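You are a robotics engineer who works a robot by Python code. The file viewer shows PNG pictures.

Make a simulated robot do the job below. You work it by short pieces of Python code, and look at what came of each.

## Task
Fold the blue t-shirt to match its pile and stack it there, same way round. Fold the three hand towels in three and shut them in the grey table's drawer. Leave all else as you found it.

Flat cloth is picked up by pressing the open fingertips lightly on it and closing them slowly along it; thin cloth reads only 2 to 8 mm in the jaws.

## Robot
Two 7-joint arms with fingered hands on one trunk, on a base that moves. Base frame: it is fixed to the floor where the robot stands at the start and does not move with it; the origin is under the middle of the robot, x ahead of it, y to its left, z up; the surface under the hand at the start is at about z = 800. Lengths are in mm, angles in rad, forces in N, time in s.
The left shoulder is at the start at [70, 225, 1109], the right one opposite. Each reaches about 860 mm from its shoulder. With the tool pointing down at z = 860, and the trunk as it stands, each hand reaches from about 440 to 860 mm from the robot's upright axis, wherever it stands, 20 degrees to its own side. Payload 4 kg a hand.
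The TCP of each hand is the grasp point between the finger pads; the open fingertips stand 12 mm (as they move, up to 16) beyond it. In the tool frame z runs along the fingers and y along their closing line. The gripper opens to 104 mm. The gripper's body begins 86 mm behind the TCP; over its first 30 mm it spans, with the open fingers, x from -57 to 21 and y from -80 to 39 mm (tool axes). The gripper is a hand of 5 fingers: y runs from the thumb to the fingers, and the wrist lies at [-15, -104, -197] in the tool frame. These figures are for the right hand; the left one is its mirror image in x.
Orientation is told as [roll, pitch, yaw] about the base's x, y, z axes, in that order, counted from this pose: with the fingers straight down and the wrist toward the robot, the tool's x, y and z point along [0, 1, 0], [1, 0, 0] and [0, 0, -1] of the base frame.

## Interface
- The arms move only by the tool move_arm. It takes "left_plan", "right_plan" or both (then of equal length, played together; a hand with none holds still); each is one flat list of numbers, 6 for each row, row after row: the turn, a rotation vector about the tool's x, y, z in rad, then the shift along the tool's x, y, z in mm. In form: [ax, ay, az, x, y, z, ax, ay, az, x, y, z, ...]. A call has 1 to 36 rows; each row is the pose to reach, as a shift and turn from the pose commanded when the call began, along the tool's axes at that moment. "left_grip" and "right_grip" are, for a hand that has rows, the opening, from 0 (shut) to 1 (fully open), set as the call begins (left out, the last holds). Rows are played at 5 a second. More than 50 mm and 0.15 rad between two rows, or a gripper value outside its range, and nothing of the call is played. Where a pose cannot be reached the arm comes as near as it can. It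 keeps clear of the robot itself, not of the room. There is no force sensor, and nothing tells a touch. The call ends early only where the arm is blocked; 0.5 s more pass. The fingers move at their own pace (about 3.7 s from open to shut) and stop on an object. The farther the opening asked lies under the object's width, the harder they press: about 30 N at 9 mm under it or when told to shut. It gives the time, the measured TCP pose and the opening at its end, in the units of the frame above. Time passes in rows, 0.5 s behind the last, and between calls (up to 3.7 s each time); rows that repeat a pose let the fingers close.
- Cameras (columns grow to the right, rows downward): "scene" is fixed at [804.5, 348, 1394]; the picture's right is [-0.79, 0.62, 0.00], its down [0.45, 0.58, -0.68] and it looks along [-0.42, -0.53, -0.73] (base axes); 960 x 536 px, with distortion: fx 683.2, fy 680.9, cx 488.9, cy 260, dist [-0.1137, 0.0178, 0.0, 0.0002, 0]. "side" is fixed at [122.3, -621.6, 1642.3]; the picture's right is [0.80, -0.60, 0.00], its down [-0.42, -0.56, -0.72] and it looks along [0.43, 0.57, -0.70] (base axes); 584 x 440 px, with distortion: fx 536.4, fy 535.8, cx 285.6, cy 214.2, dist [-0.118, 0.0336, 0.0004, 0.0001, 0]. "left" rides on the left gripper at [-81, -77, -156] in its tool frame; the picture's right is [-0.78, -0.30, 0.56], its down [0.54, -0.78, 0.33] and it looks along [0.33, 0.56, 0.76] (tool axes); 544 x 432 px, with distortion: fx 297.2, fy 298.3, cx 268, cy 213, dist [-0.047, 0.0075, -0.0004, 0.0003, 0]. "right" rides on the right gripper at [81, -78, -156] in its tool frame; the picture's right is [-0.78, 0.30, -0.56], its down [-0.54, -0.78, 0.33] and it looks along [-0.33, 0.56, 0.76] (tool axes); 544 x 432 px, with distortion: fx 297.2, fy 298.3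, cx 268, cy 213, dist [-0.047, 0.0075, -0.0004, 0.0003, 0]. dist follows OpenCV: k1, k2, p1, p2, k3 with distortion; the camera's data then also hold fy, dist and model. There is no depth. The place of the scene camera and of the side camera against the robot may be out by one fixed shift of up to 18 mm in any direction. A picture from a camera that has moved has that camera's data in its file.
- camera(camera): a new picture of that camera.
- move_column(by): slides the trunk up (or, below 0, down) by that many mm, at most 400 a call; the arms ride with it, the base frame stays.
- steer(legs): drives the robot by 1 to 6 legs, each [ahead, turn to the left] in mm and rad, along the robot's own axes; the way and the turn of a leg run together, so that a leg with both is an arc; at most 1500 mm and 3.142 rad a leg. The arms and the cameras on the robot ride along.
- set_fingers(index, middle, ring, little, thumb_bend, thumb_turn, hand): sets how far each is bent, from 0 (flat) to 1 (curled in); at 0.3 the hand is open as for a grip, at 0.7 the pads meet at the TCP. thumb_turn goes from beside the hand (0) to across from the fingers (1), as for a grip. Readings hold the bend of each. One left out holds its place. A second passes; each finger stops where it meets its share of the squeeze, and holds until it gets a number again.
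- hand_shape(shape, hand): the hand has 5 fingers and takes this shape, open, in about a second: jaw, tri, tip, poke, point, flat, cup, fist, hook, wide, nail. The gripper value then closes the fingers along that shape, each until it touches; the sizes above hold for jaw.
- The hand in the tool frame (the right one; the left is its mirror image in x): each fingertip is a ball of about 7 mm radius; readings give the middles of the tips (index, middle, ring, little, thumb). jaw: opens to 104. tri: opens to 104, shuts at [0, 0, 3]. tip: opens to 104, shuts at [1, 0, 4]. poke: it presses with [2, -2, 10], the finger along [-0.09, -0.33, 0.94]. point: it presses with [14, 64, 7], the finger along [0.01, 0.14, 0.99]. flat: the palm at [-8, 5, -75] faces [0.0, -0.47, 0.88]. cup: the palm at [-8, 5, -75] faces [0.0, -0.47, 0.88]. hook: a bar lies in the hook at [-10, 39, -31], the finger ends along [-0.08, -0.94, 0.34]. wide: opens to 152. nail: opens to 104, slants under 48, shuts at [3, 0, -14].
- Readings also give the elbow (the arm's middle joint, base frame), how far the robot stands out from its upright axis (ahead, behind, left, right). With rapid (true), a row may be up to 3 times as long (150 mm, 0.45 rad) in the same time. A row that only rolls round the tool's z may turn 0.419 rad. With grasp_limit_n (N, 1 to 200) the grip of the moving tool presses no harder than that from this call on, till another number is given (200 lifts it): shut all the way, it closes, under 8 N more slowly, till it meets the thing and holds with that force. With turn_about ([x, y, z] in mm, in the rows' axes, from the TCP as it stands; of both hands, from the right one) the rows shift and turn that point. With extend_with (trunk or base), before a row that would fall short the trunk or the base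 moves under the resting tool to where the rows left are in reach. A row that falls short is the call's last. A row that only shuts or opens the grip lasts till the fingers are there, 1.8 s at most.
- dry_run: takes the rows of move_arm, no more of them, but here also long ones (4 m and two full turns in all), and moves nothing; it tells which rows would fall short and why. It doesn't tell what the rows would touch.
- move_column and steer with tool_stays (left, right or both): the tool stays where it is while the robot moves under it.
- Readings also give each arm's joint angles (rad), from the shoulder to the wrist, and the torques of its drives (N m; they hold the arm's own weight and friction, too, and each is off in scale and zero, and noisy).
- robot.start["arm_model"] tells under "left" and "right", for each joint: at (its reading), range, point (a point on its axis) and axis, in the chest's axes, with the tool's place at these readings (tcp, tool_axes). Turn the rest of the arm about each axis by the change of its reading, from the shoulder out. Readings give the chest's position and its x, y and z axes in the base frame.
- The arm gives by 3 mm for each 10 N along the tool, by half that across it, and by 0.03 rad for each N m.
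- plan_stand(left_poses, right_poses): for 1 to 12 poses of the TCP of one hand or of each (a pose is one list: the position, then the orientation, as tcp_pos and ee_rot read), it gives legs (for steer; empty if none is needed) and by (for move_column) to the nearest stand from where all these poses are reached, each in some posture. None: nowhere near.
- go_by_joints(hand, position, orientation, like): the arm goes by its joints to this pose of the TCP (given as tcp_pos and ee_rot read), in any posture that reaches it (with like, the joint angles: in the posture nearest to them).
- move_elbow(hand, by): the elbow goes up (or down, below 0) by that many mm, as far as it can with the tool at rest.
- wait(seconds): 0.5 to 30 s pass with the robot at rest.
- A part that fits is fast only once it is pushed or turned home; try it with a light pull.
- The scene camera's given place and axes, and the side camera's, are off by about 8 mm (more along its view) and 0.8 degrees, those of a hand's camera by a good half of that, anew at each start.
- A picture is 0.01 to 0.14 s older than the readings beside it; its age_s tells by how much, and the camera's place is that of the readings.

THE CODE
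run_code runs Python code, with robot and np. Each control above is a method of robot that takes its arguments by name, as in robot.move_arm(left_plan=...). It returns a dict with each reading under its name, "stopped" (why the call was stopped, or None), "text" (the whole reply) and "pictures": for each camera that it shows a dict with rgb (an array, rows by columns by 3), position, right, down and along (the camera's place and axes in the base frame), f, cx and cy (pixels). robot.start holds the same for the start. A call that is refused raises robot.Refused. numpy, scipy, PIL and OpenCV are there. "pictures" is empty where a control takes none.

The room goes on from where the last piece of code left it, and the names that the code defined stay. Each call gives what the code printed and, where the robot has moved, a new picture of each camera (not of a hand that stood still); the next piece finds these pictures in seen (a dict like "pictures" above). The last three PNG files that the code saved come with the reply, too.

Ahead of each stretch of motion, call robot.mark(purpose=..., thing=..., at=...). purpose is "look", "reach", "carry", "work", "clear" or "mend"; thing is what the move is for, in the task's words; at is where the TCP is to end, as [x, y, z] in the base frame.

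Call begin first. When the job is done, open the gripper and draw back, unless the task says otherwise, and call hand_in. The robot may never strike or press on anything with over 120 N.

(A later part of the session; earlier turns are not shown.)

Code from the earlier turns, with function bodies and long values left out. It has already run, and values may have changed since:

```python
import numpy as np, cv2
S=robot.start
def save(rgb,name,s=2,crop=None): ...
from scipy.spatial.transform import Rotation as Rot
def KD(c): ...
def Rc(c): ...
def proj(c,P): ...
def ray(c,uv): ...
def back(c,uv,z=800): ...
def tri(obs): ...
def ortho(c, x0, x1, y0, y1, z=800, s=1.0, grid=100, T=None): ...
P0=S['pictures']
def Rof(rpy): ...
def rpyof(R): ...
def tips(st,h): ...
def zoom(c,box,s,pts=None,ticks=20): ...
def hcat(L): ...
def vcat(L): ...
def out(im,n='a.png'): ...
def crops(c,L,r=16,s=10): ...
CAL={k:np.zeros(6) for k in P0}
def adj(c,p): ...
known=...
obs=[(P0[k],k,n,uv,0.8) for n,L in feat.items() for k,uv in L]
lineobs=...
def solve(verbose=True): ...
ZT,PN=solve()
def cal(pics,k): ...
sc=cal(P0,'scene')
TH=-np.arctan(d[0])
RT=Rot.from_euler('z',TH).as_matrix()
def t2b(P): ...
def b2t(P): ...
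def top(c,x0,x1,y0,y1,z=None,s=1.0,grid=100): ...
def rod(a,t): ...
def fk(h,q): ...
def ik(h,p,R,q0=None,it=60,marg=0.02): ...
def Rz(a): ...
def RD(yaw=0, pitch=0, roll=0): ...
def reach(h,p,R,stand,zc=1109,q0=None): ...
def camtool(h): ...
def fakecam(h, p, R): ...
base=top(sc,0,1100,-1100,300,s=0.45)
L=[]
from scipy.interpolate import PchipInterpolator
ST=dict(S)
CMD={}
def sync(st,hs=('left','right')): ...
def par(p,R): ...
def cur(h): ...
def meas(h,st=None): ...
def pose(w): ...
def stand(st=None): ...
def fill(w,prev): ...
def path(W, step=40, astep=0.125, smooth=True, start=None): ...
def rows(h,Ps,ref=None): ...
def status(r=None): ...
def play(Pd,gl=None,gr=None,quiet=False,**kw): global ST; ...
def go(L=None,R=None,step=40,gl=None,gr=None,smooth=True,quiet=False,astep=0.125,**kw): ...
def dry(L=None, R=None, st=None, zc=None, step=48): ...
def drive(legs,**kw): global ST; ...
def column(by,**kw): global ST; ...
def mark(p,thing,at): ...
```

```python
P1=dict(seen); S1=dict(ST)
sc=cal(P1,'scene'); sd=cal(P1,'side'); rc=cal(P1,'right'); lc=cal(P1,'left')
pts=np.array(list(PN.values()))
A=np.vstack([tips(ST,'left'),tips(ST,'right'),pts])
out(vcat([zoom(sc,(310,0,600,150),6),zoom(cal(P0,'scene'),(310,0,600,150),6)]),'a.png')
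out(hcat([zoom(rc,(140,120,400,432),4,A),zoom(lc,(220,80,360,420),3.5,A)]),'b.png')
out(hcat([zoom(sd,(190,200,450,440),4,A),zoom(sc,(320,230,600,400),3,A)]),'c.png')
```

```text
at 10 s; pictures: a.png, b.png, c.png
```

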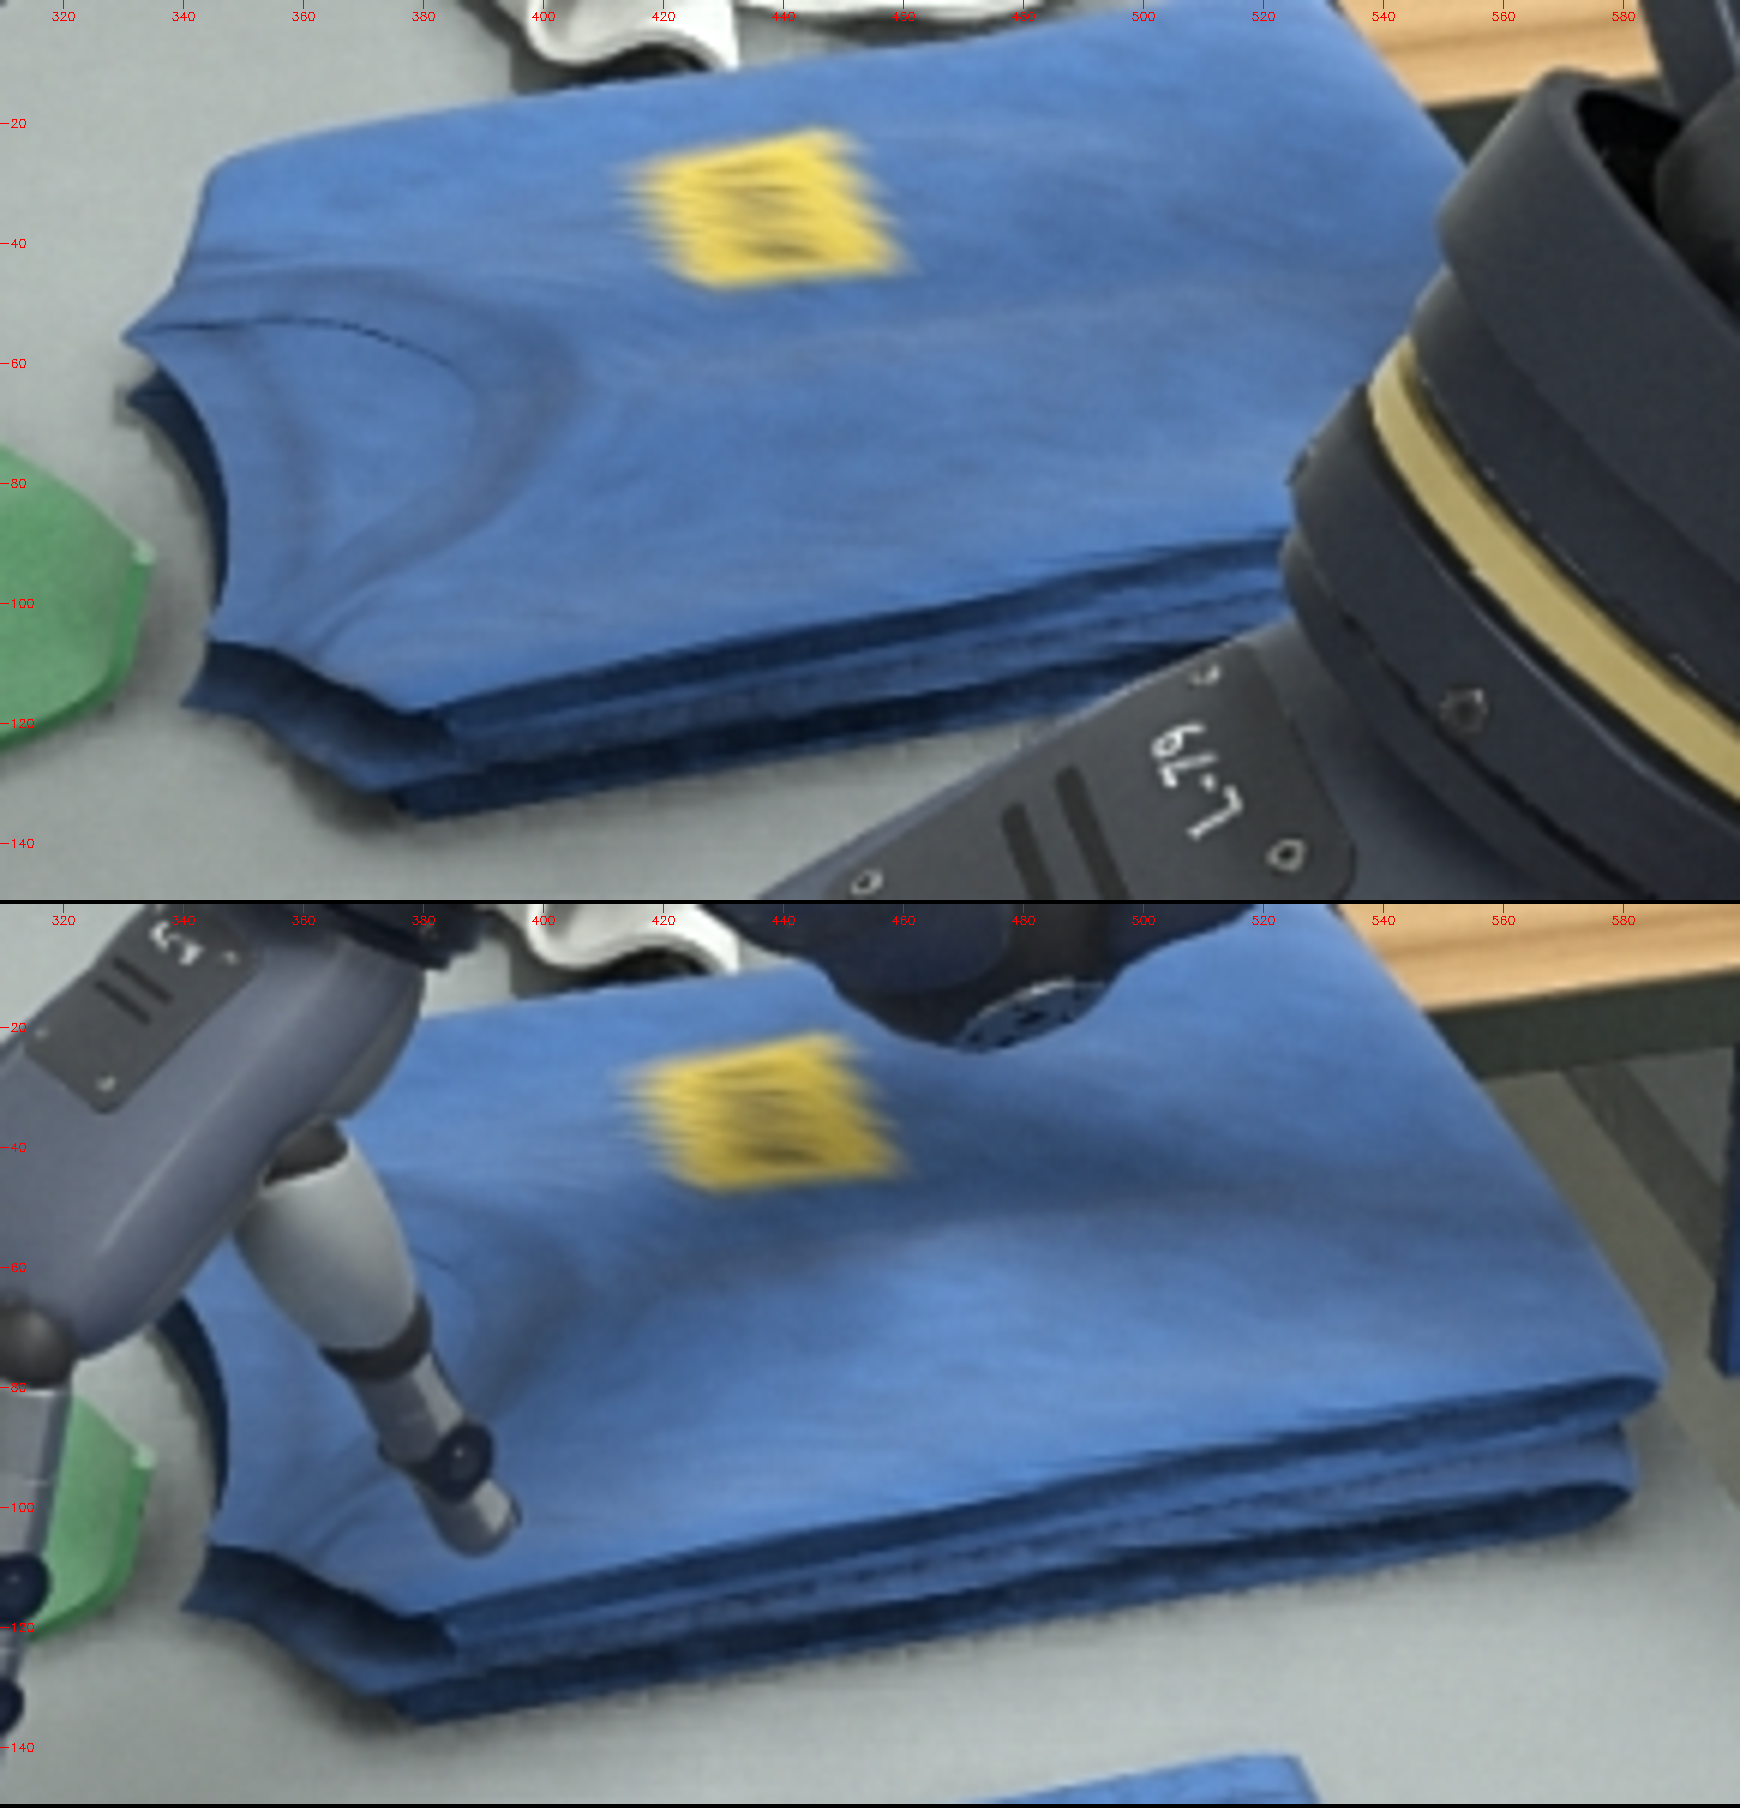

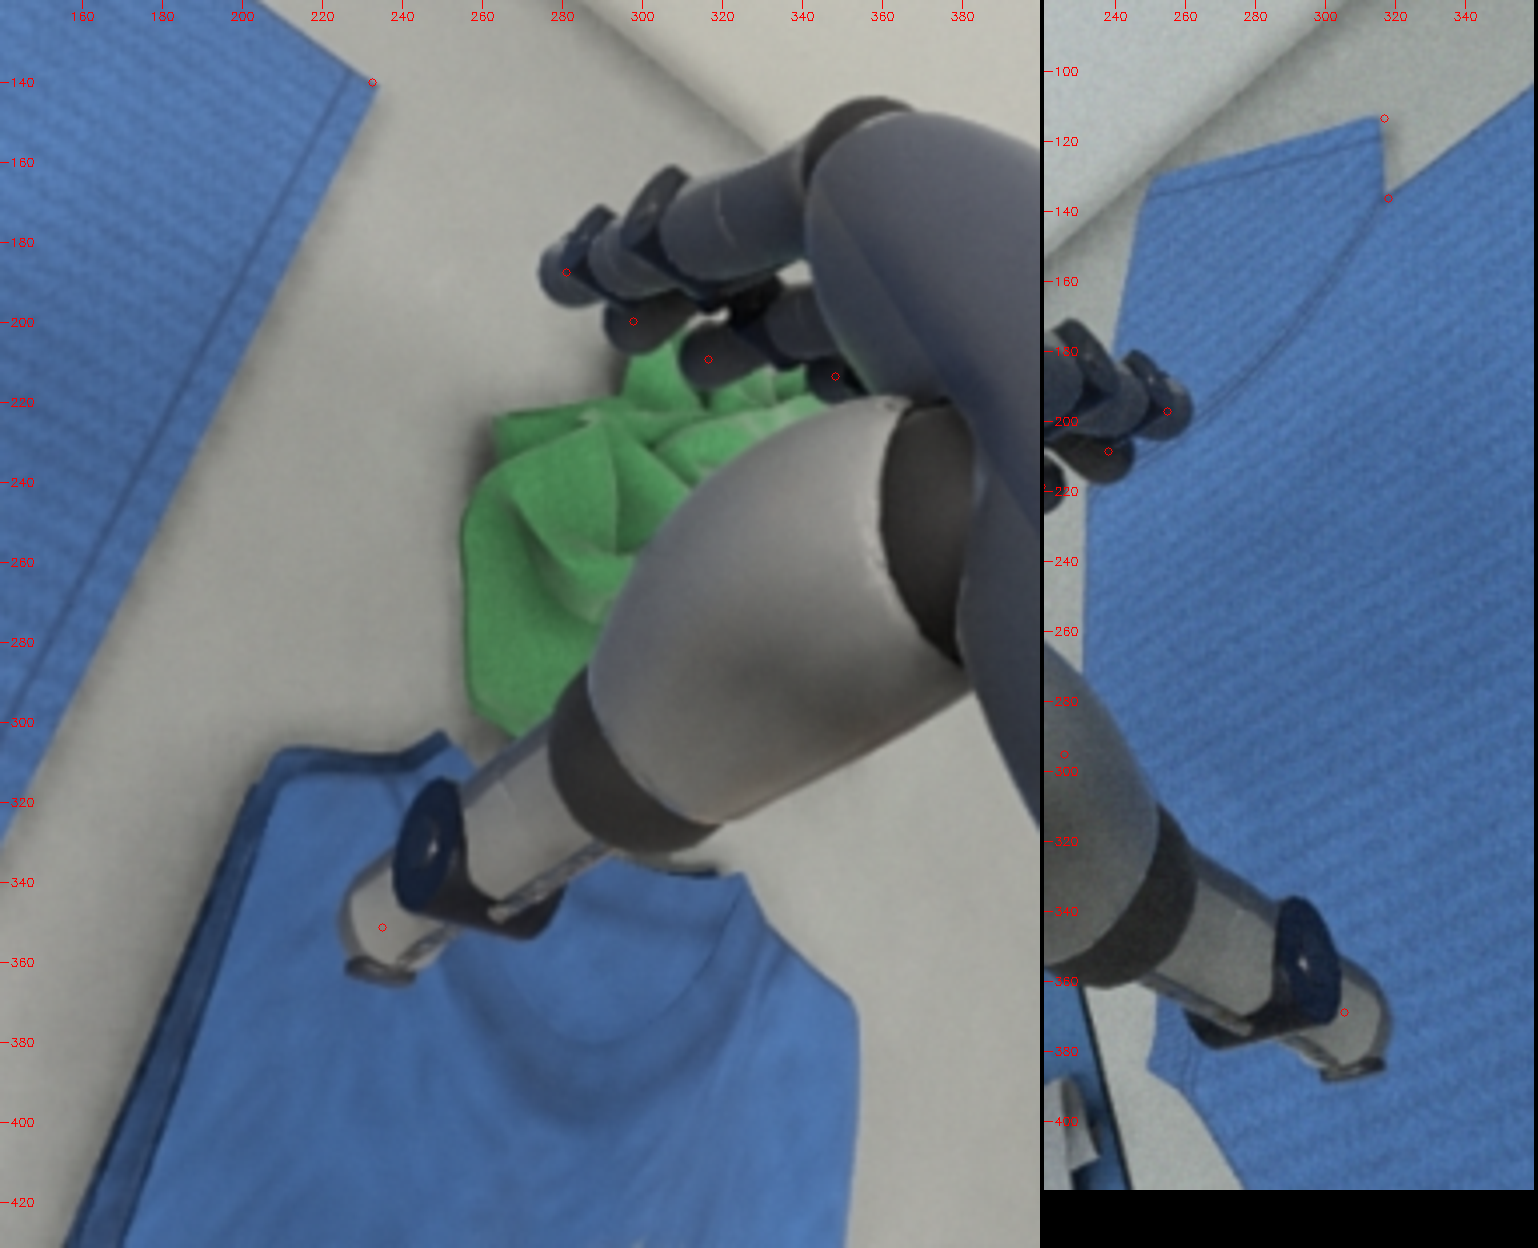

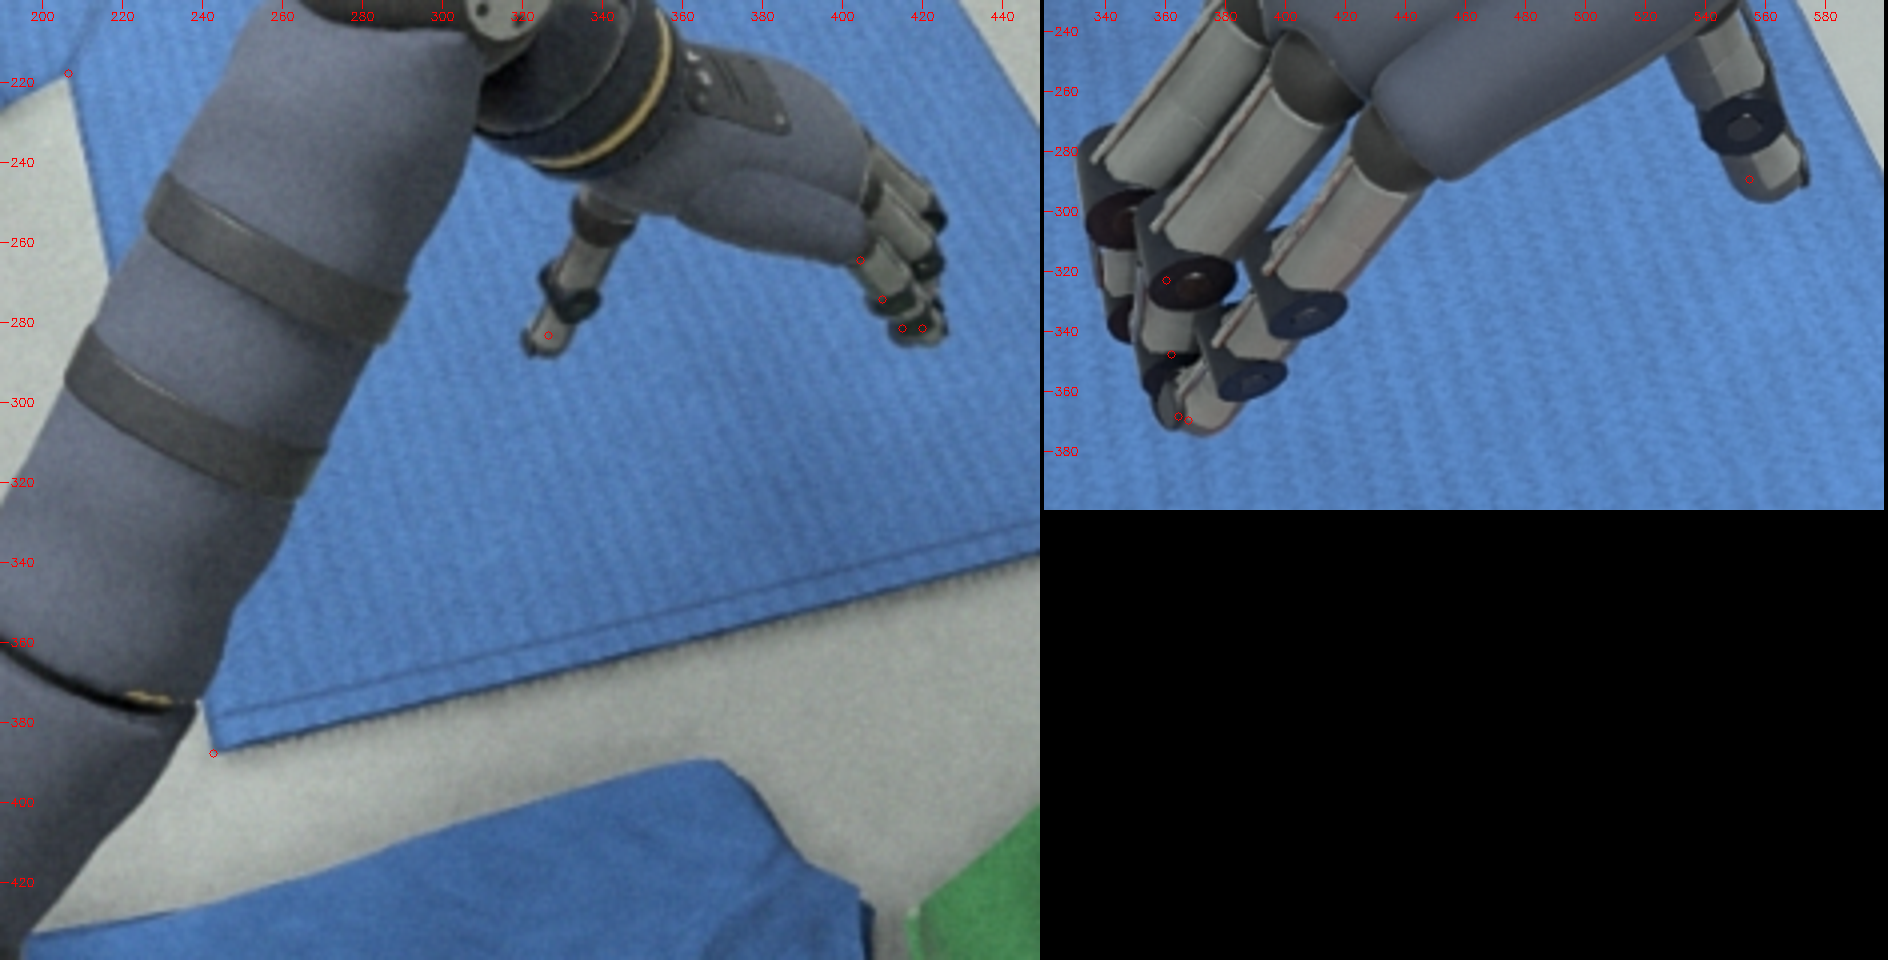

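```python
TL=tips(S1,'left');TR=tips(S1,'right')
known+=[(P1['scene'],'scene',TL[4],(558,286),2),(P1['scene'],'scene',TL[3],(374,366),2),(P1['side'],'side',TR[4],(326.5,283.5),1)]
obs+=[(P1['right'],'right','hemF',(233.7,140.7),0.8),(P1['left'],'left','slF',(316,112.5),0.8),(P1['left'],'left','pitF',(317.3,136),0.8),(P1['scene'],'scene','pitN',(654,393),1),(P1['scene'],'scene','slN',(688,364.5),1),
(P1['scene'],'scene','pR',(330,55.5),1),(P1['right'],'right','pR',(325,337.5),1),(P1['scene'],'scene','pL',(344.5,106.5),1),(P1['side'],'side','pL',(404,421.5),1),
(P1['scene'],'scene','pL2',(339.5,117),1),(P1['right'],'right','pL2',(250,302),1),(P1['side'],'side','pL2',(408,426),1)]
ZT,PN=solve(False); print(ZT,CAL)
for n in PN: print(n,b2t(PN[n]).round(0))
sc=cal(P1,'scene'); sd=cal(P1,'side'); rc=cal(P1,'right'); lc=cal(P1,'left')
def T3(*o):
    P,e=tri(o); print(b2t(P).round(1),np.round(e,1)); return b2t(P)
def B(c,uv,z=None): return b2t(back(c,np.reshape(uv,(-1,2)),ZT+3 if z is None else z)).round(1)
T3((sc,(376,118)),(sd,(369,389.5)),(rc,(210,313.5)));T3((sc,(345,27)),(rc,(353,370)));T3((sc,(389,70)),(rc,(287,380)))
print(B(sc,[(585,78),(532,0),(500,0),(400,15),(450,104),(540,83)],843)); print(B(sc,[(379,136),(572,103)],799)); print(B(rc,[(351,430),(354,380),(171,430)],838))
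out(hcat([top(sc,150,900,-700,0,z=840,s=1.3,grid=50),top(rc,150,900,-700,0,z=840,s=1.3,grid=50)]))
```

```text
798.2688667102843 {'scene': array([ 0.0034983 ,  0.01508128, -0.00358307, -1.09926441,  7.12562639, 11.84483671]), 'right': array([ 0.00454561, -0.00060978, -0.0098458 , -0.12531936,  5.60056994, -3.79382316]), 'left': array([ 0.00897004, -0.00429115, -0.00144261, -0.21276287, -2.01858145,  1.56326525]), 'side': array([ 0.00872311,  0.01542368, -0.00468296, -1.85881145,  2.72928829, 10.29200286])}
colF [699. 615. 803.]
hemF [871. -88. 802.]
hemN [374. -89. 802.]
pL [ 606. -220.  819.]
pL2 [ 616. -222.  801.]
pR [ 612. -366.  821.]
pitF [872. 328. 801.]
pitN [372. 327. 803.]
slF [919. 306. 803.]
slN [326. 307. 803.]
slNt [240. 441. 803.]
[ 568.  -157.9  832.1] [1.4 1.  1.4]
[ 579.4 -425.9  834.3] [0.6 0.6]
[ 529.4 -316.6  808.7] [3.3 3.3]
[[ 265.1 -156.8  843. ]
 [ 264.3 -408.5  843. ]
 [ 316.1 -423.6  843. ]
 [ 487.4 -420.6  843. ]
 [ 465.1 -146.6  843. ]
 [ 331.1 -161.8  843. ]]
[[ 566.3 -162.1  799. ]
 [ 279.5 -162.5  799. ]]
[[ 496.5 -433.5  838. ]
 [ 565.2 -427.3  838. ]
 [ 439.5 -160.6  838. ]]
at 10 s; pictures: a.png
```

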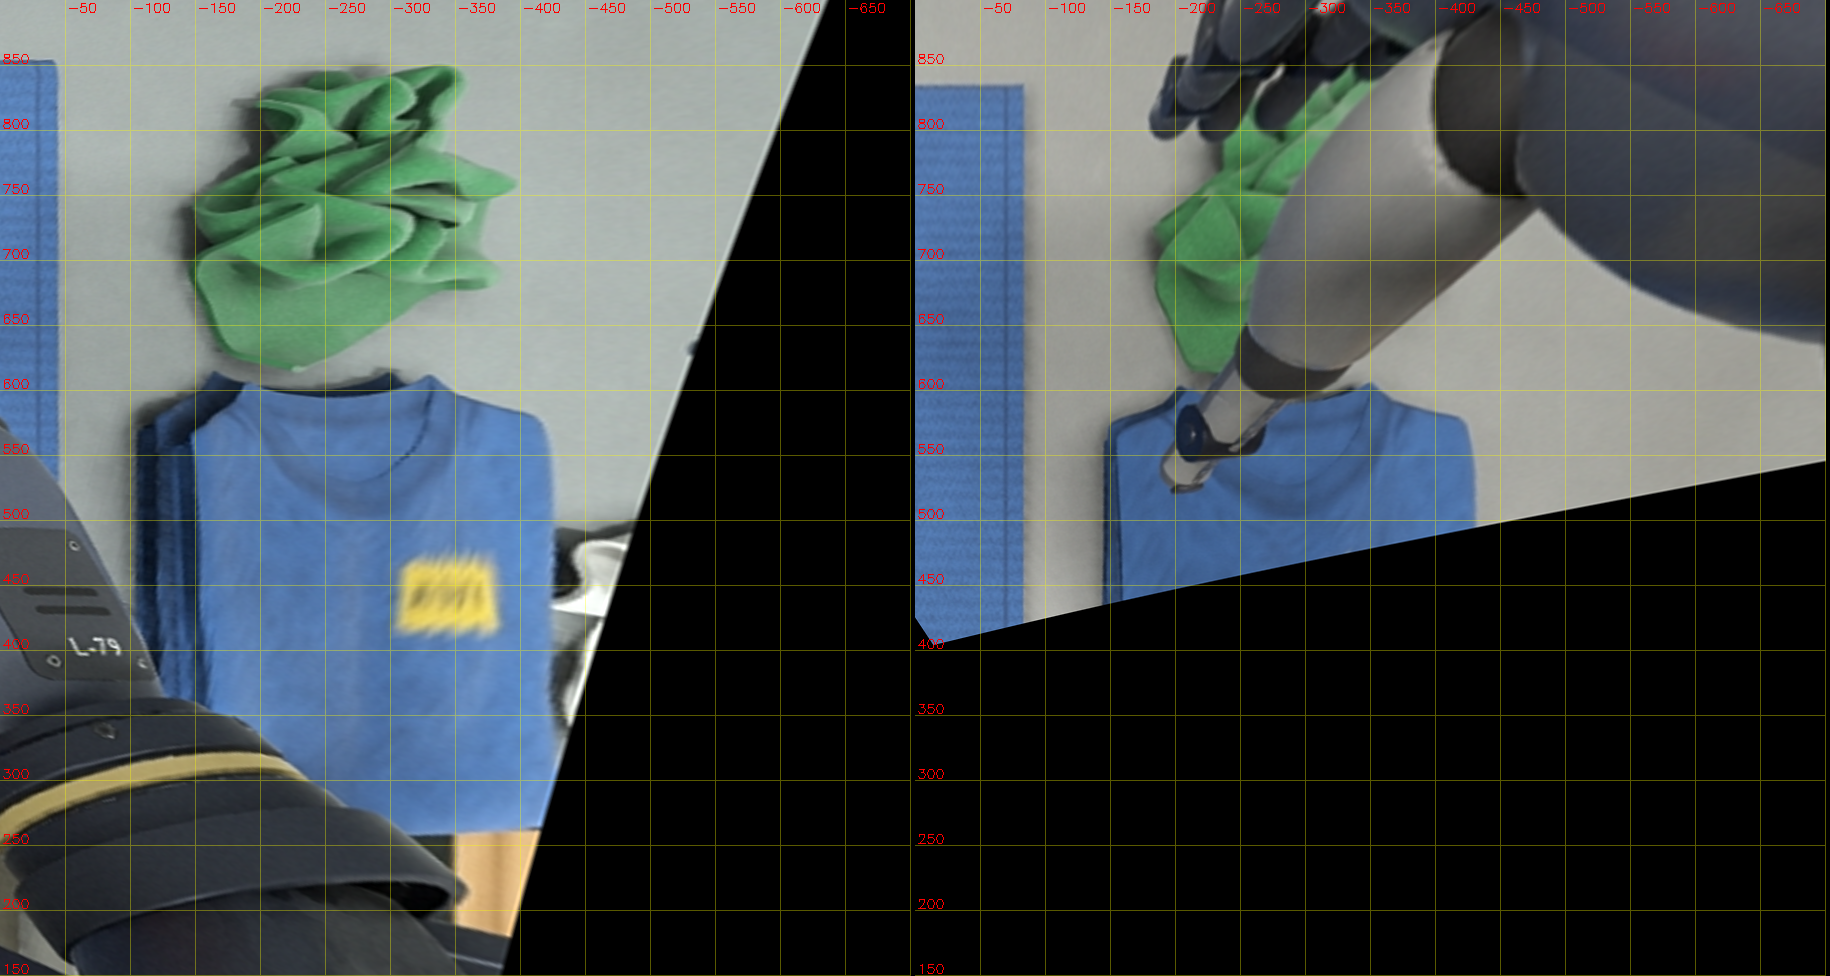

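```python
Lw=[(380,425,900,-8,0,0),(283,430,826,-10,0,0)];Rw=[(450,-72,900,0,0,0),(409,-68,826,0,0,0)]
r=dry(L=Lw+[(283,430,810),(480,430,990),(666,430,825)],R=Rw+[(409,-68,810),(480,-68,880),(540,-68,825)])
if 'short' not in r['text']:
    mark('reach','blue t-shirt',Lw[-1])
    go(L=Lw,R=Rw,gl=0.42,gr=0.42,step=35)
    print(ST['left_fingertips'],ST['right_fingertips'],ST['left_joint torques'],ST['right_joint torques'])
```

```text
left hand would fall short: row 2 (row 2: joint 4 at its end (1 is at the shoulder); short by 102.0 mm and 0.017 rad; another posture of the arm reaches the last pose; with extend_with the robot looks for a place from which the rows are in reach)
left fingertips at the last pose, as now bent (base frame): [[825.0, 107.0, 822.0], [835.0, 120.0, 821.0], [845.0, 134.0, 825.0], [851.0, 149.0, 844.0], [730.0, 175.0, 823.0]]
right fingertips at the last pose, as now bent (base frame): [[529.0, -286.0, 822.0], [523.0, -302.0, 821.0], [517.0, -318.0, 825.0], [509.0, -331.0, 844.0], [418.0, -247.0, 823.0]]
at 10 s; pictures: scene, side
```

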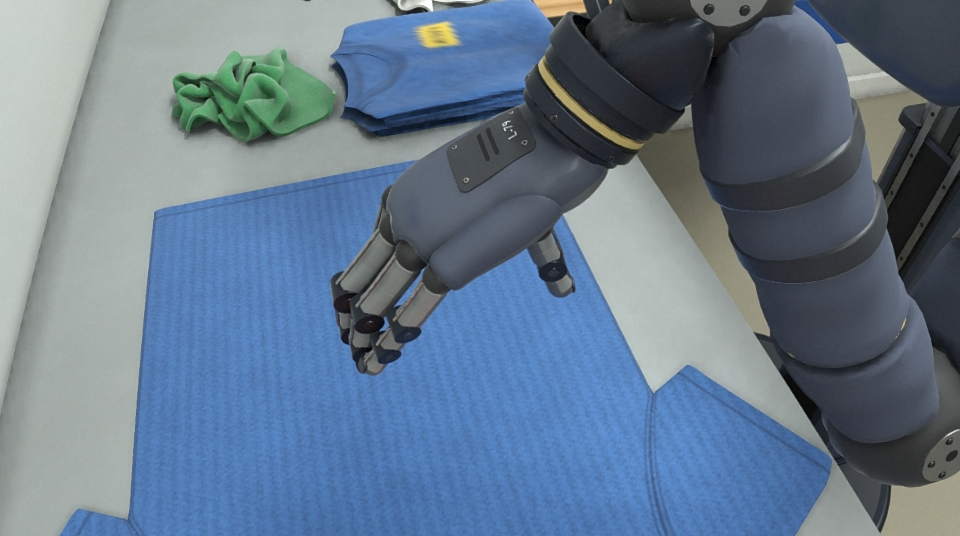

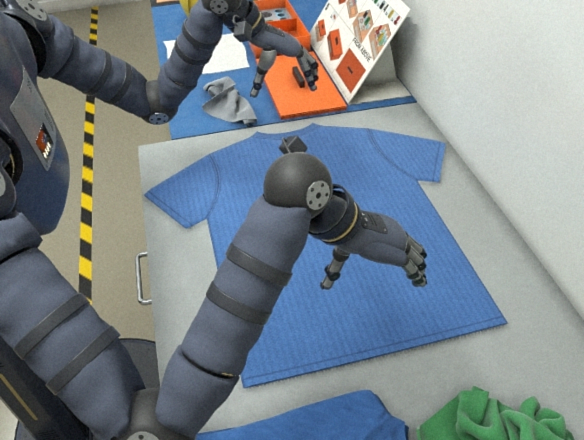

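```python
for yaw in (-10,-25):
    Lw=[(500,420,900,yaw,0,0),(380,430,845,yaw,0,0),(283,430,826,yaw,0,0)]
    r=dry(L=Lw+[(283,430,810),(310,430,890),(380,430,960),(480,430,990),(666,430,825)])
    q=np.array(ST['left_joint angles'])
    for w in path({'left':Lw})['left'][::2]:
        e,q,pts=reach('left',w[:3],RD(*w[3:]),stand(),1250,q); print(w[:3].round(),round(e,1),q.round(2),pts[3].round())
```

```text
left hand would fall short: row 5, 6, 7 (row 5: joint 4 at its end (1 is at the shoulder); short by 52.0 mm and 0.0 rad; another posture of the arm reaches the last pose; with extend_with the robot looks for a place from which the rows are in reach)
left fingertips at the last pose, as now bent (base frame): [[825.0, 107.0, 822.0], [835.0, 120.0, 821.0], [845.0, 134.0, 825.0], [851.0, 149.0, 844.0], [730.0, 175.0, 823.0]]
[ 561.  388. 1031.] 0.0 [ 0.55  0.31 -0.2   2.08  0.32 -1.9   0.31] [283. 507. 991.]
[540. 406. 960.] 0.1 [ 0.31  0.37 -0.15  2.11  0.37 -1.68  0.23] [215. 530. 962.]
[498. 420. 898.] 0.2 [ 0.06  0.42 -0.1   2.16  0.37 -1.48  0.18] [139. 546. 949.]
[431. 428. 861.] 0.3 [-0.23  0.44 -0.04  2.28  0.34 -1.33  0.18] [ 54. 556. 955.]
[358. 430. 839.] 0.0 [-0.54  0.44  0.01  2.4   0.28 -1.17  0.18] [-33. 558. 983.]
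[283. 430. 826.] 0.3 [-0.86  0.4   0.05  2.48  0.2  -0.95  0.16] [-115.  550. 1038.]
left hand would fall short: row 5, 6, 7 (row 5: joint 4 at its end (1 is at the shoulder); short by 35.0 mm and 0.0 rad; another posture of the arm reaches the last pose; with extend_with the robot looks for a place from which the rows are in reach)
left fingertips at the last pose, as now bent (base frame): [[814.0, 96.0, 822.0], [828.0, 107.0, 821.0], [841.0, 118.0, 825.0], [850.0, 130.0, 844.0], [740.0, 186.0, 823.0]]
[ 561.  388. 1031.] 0.0 [ 0.55  0.32 -0.19  2.07  0.38 -1.88  0.26] [282. 511. 992.]
[540. 406. 960.] 0.2 [ 0.32  0.41 -0.11  2.07  0.53 -1.64  0.05] [215. 541. 967.]
[498. 420. 898.] 0.1 [ 0.07  0.46 -0.06  2.11  0.6  -1.45 -0.09] [144. 559. 956.]
[431. 428. 861.] 0.2 [-0.21  0.48  0.02  2.23  0.58 -1.31 -0.12] [ 60. 567. 959.]
[358. 430. 839.] 0.3 [-0.52  0.46  0.09  2.36  0.55 -1.16 -0.16] [-26. 566. 984.]
[283. 430. 826.] 0.0 [-0.84  0.42  0.15  2.45  0.53 -0.96 -0.23] [-108.  556. 1035.]
at 10 s; pictures: scene, side
```

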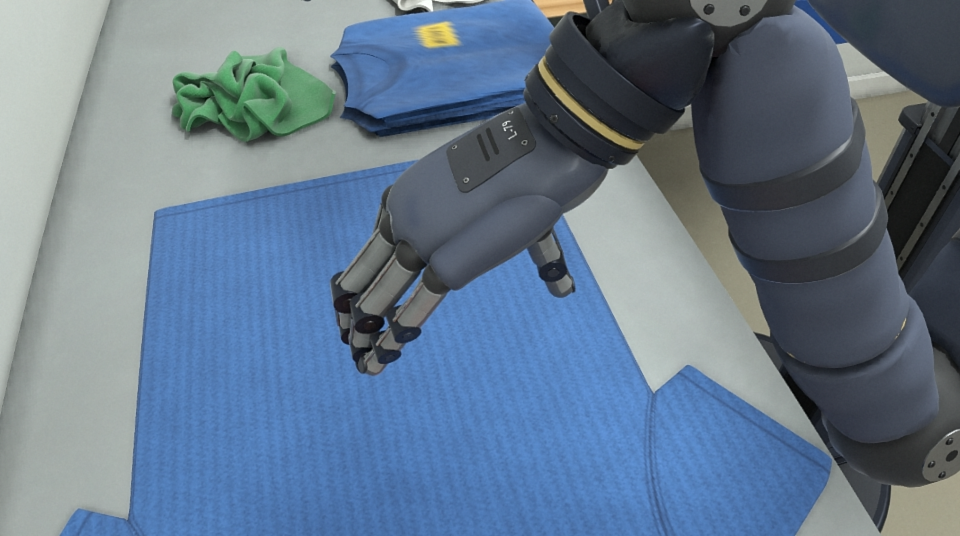

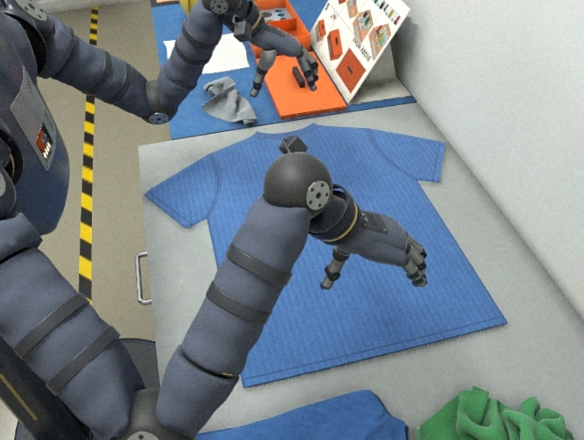

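```python
Lw=[(420,420,900,-12,0,0),(340,430,845,-15,0,0),(283,426,826,-15,0,0)];Rw=[(450,-75,900,0,0,0),(418,-68,845),(409,-68,826,0,0,0)]
r=dry(L=Lw+[(283,430,810),(325,430,885),(385,430,950),(480,430,980),(600,430,940),(690,430,825)],R=Rw+[(409,-68,810),(420,-68,840),(440,-68,865),(480,-68,880),(530,-68,865),(560,-68,825)],st=(-45,192,-1.1))
if 'short' not in r['text']:
    mark('reach','blue t-shirt',Lw[-1])
    drive([[-70,0]])
    go(L=Lw,R=Rw,gl=0.42,gr=0.42,step=35)
    print(ST['left_fingertips'],ST['right_fingertips'],ST['left_joint torques'],ST['right_joint torques'])
```

```text
every row is in reach
left fingertips at the last pose, as now bent (base frame): [[909.0, 66.0, 823.0], [920.0, 79.0, 822.0], [931.0, 92.0, 826.0], [938.0, 105.0, 845.0], [820.0, 142.0, 823.0]]
right fingertips at the last pose, as now bent (base frame): [[612.0, -321.0, 822.0], [607.0, -337.0, 821.0], [600.0, -353.0, 825.0], [593.0, -366.0, 844.0], [502.0, -282.0, 823.0]]
left [ 495.9  379.6 1066.6   -1.2   -0.1    0. ] gap 103.7 q [ 0.66  0.27 -0.22  2.07  0.3  -2.01  0.36] elbow [ 242.  495. 1010.]
right [ 496.4  -95.9 1053.6   -1.    -0.1    0. ] gap 103.7 q [ 0.66  0.71 -0.32  2.02  0.69 -1.72  0.53] elbow [ 189. -250. 1062.]
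stand [-44.2 191.1  -1.5] chest z 1249.9 stopped None t 11.7
left [282.2 426.3 826.7 -14.8   0.1   0.1] gap 42.6 q [-0.57  0.43  0.02  2.37  0.34 -1.1   0.05] elbow [-112.  554.  986.]
right [408.4 -67.9 826.   -0.1  -0.    0. ] gap 43.7 q [ 0.02  0.71 -0.4   2.06  0.29 -1.18  0.64] elbow [  40. -245.  996.]
stand [-44.1 191.1  -1.5] chest z 1250.2 stopped None t 14.3
[[-5.9, 29.4, 3.2], [10.4, 28.7, 4.5], [26.2, 29.3, 0.5], [42.0, 32.1, -12.5], [-0.1, -30.3, 3.0]] [[5.9, 27.5, 4.1], [-10.9, 29.1, 3.9], [-27.2, 30.0, 0.1], [-41.8, 30.8, -11.8], [0.2, -30.2, 2.6]] [1.73, 4.24, 1.1, 7.91, 0.02, 0.73, 0.33] [6.27, 6.32, 2.75, 2.71, -0.46, 0.42, -0.08]
at 14 s; pictures: scene, right, left, side
```

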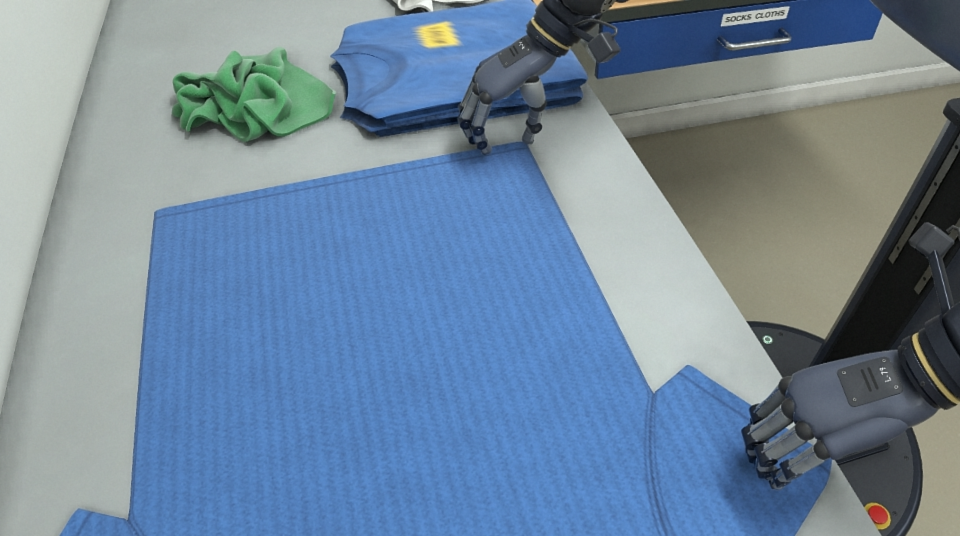

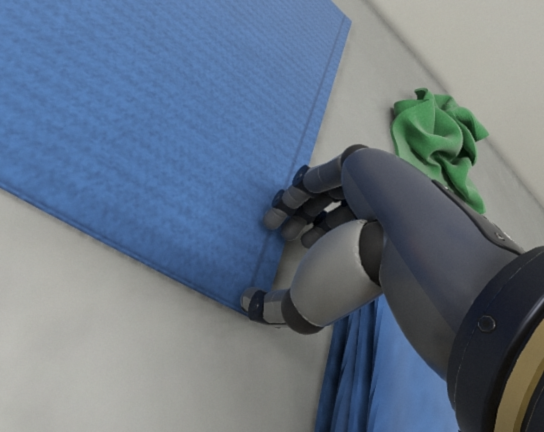

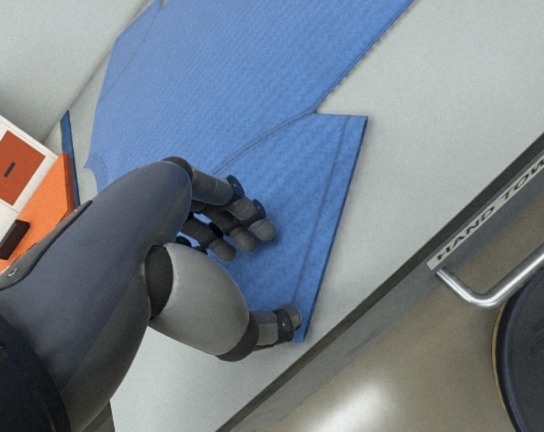

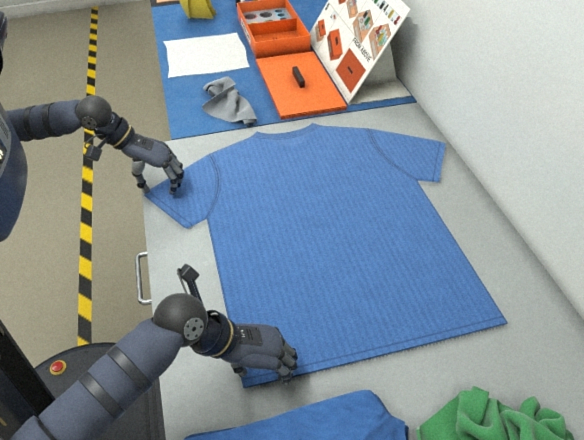

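```python
P2=dict(seen); S2=dict(ST)
rc=cal(P2,'right'); lc=cal(P2,'left')
pts=np.array(list(PN.values()))
def foot(h,z=802):
    t=tips(ST,h); t[:,2]=z; return t
out(hcat([zoom(lc,(200,90,400,370),3.5,np.vstack([pts,foot('left')])),zoom(rc,(180,0,400,350),3,np.vstack([pts,foot('right')]))]),'a.png')
out(zoom(lc,(380,130,544,330),5),'b.png')
```

```text
at 14 s; pictures: a.png, b.png
```

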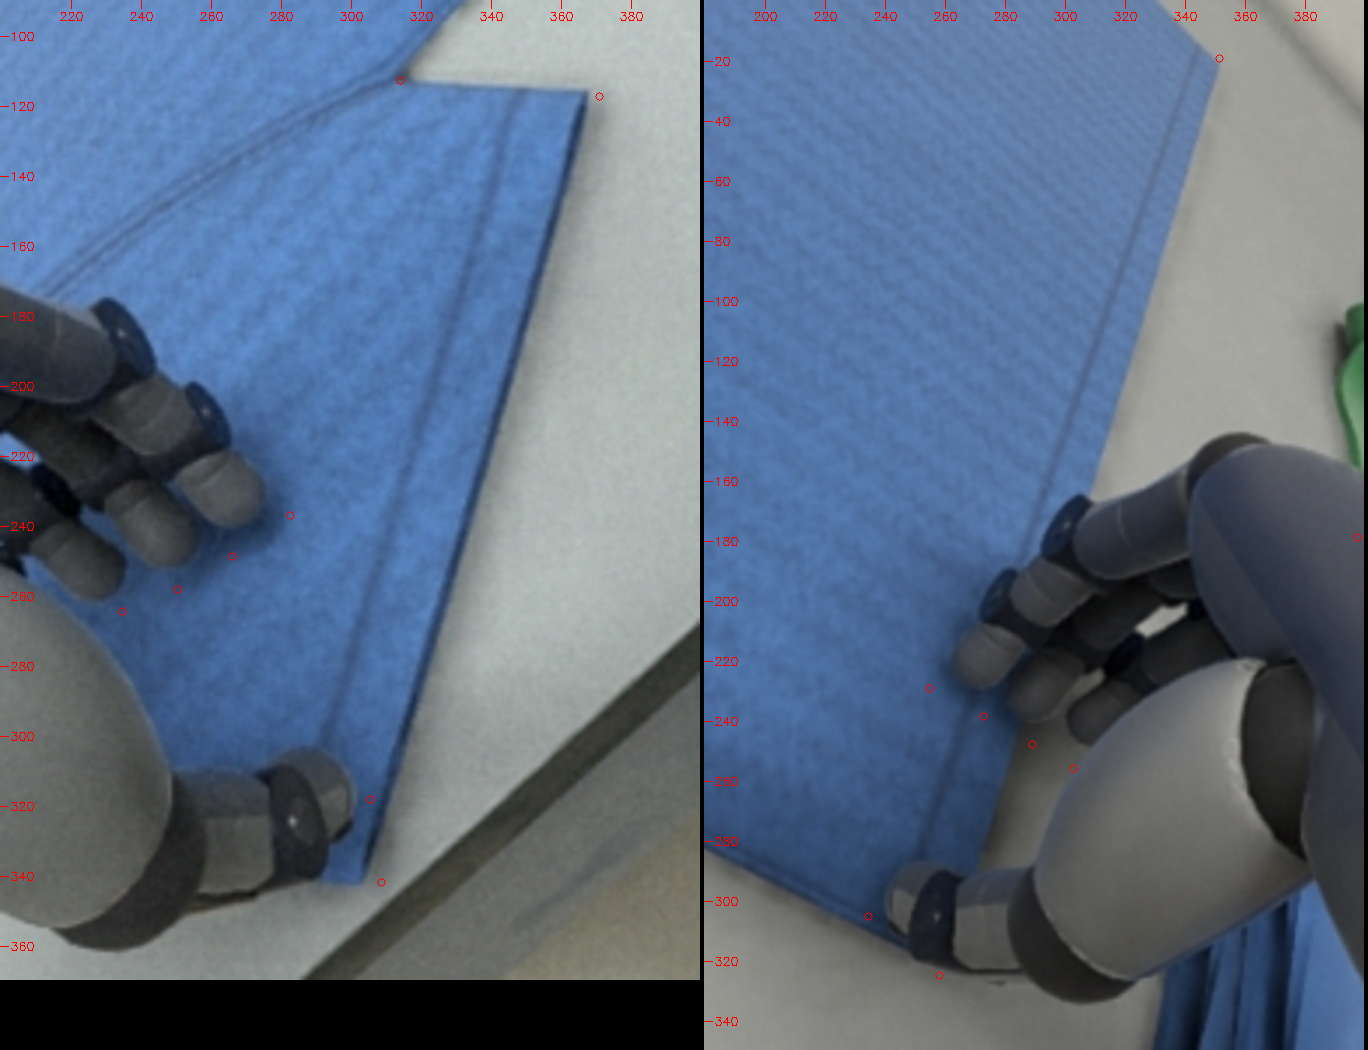

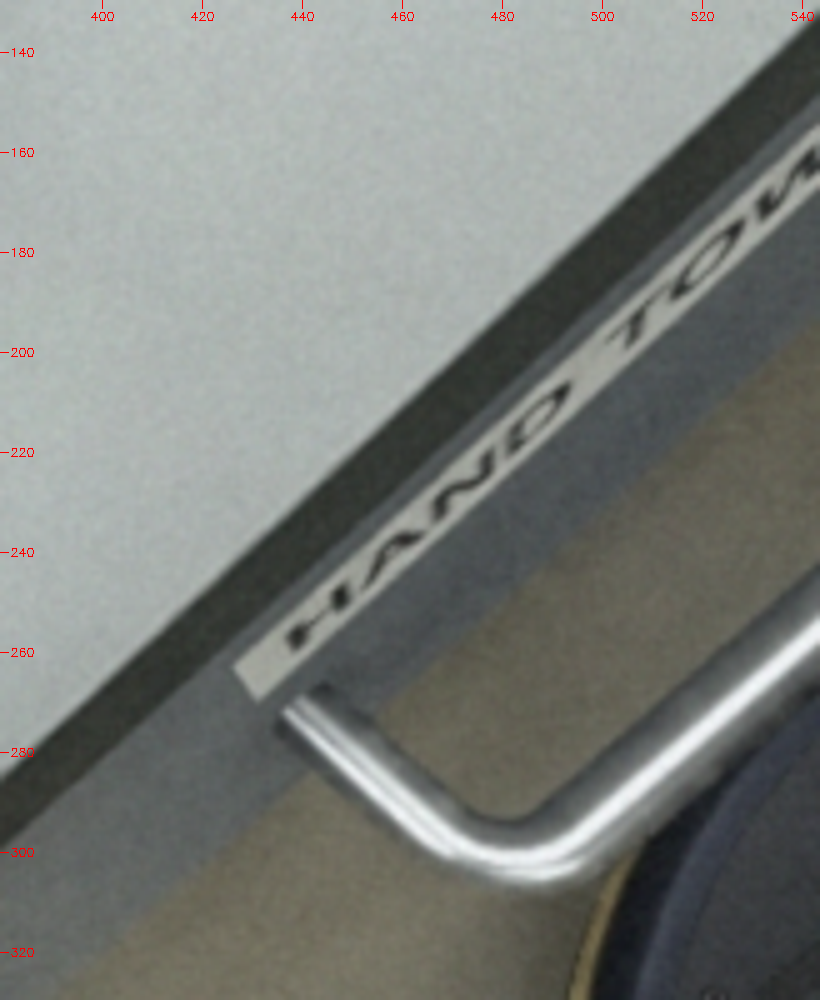

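```python
TL=tips(S2,'left');TR=tips(S2,'right')
known+=[(P2['left'],'left',TL[0],(264,229.5),1.2),(P2['left'],'left',TL[1],(245,240.5),1.2),(P2['right'],'right',TR[0],(273,218.5),1.2),(P2['right'],'right',TR[1],(291,230),1.5)]
obs+=[(P2['left'],'left','slN',(367,115.3),0.8),(P2['left'],'left','pitN',(314.5,112.5),0.8),(P2['left'],'left','slNt',(303.5,342),1),(P2['right'],'right','hemF',(351.5,21),1)]
lineobs+=[(P2['right'],'right','hemN','pitN',(180,283)),(P2['right'],'right','hemN','pitN',(245,315)),(P2['right'],'right','hemN','hemF',(271,287))]
ZT,PN=solve(False); print(ZT,CAL)
for n in PN: print(n,b2t(PN[n]).round(0))
sc=cal(P2,'scene'); sd=cal(P2,'side'); rc=cal(P2,'right'); lc=cal(P2,'left')
print(B(lc,[(380,284),(543,131),(217,431)],ZT))
out(zoom(sd,(120,235,170,320),10))
T3((lc,(482,301)),(sd,(137.5,255)))
```

```text
798.159806347784 {'scene': array([ 0.00396212,  0.01526874, -0.00431105, -1.03336753,  6.93926361, 11.83812263]), 'right': array([ 0.00171563, -0.00426131, -0.00857969, -2.1464992 ,  6.8292669 , -4.84978697]), 'left': array([ 0.00660196, -0.00016448, -0.00317508,  2.11876454, -1.3754777 ,  2.27243323]), 'side': array([ 0.0087573 ,  0.0148512 , -0.00537281, -2.19368643,  2.6675184 , 10.49111118])}
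colF [700. 615. 803.]
hemF [871. -89. 802.]
hemN [374. -88. 802.]
pL [ 606. -220.  819.]
pL2 [ 615. -222.  801.]
pR [ 612. -367.  820.]
pitF [873. 327. 801.]
pitN [372. 327. 801.]
slF [920. 306. 803.]
slN [326. 307. 804.]
slNt [241. 442. 804.]
[[237.6 383.6 798.2]
 [237.5 264.9 798.2]
 [236.7 535.3 798.2]]
[203.4 345.6 708.2] [0.4 0.4]
at 14 s; pictures: a.png
```

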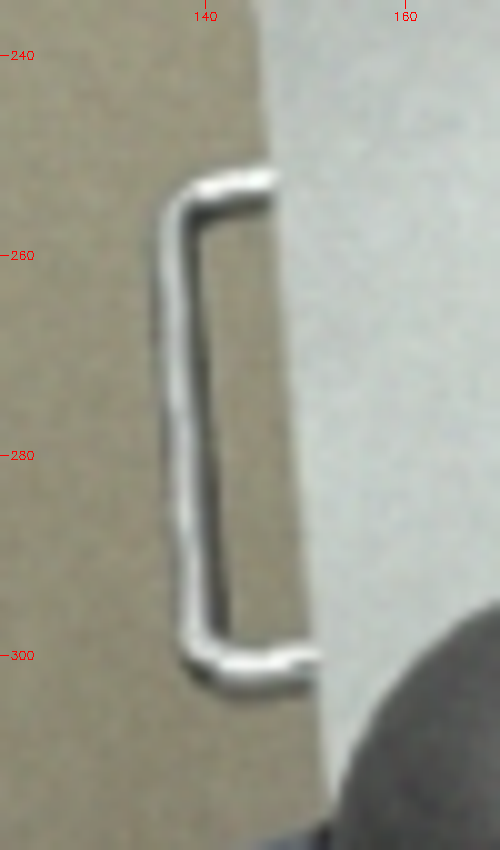

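```python
mark('reach','blue t-shirt',(286,426,808))
go(L=[(286,426,814),(286,426,808)],R=[(411,-66,814),(411,-66,808)],step=[8,3])
print(ST['left_fingertips'],ST['right_fingertips'],ST['left_joint torques'],ST['right_joint torques'])
```

```text
left [284.9 425.9 813.1 -14.8   0.3   0.1] gap 42.9 q [-0.56  0.42  0.    2.32  0.33 -1.06  0.04] elbow [-110.  551.  984.]
right [410.3 -66.1 812.7  -0.1   0.5  -0. ] gap 44.3 q [ 0.01  0.69 -0.42  2.02  0.26 -1.14  0.64] elbow [  38. -239.  991.]
stand [-44.1 191.1  -1.5] chest z 1250.4 stopped None t 15.6
[[-5.5, 27.5, 3.9], [10.4, 28.7, 4.5], [26.2, 29.3, 0.5], [42.0, 32.1, -12.5], [-0.1, -30.3, 3.0]] [[5.9, 27.5, 4.1], [-10.9, 29.1, 3.9], [-27.2, 30.0, 0.1], [-41.8, 30.8, -11.8], [0.2, -30.2, 2.6]] [-0.16, 3.32, 0.34, 4.99, -0.19, 0.08, 0.28] [3.27, 5.6, 1.53, 1.16, -0.05, -0.13, -0.02]
at 16 s; pictures: scene, right, left, side
```

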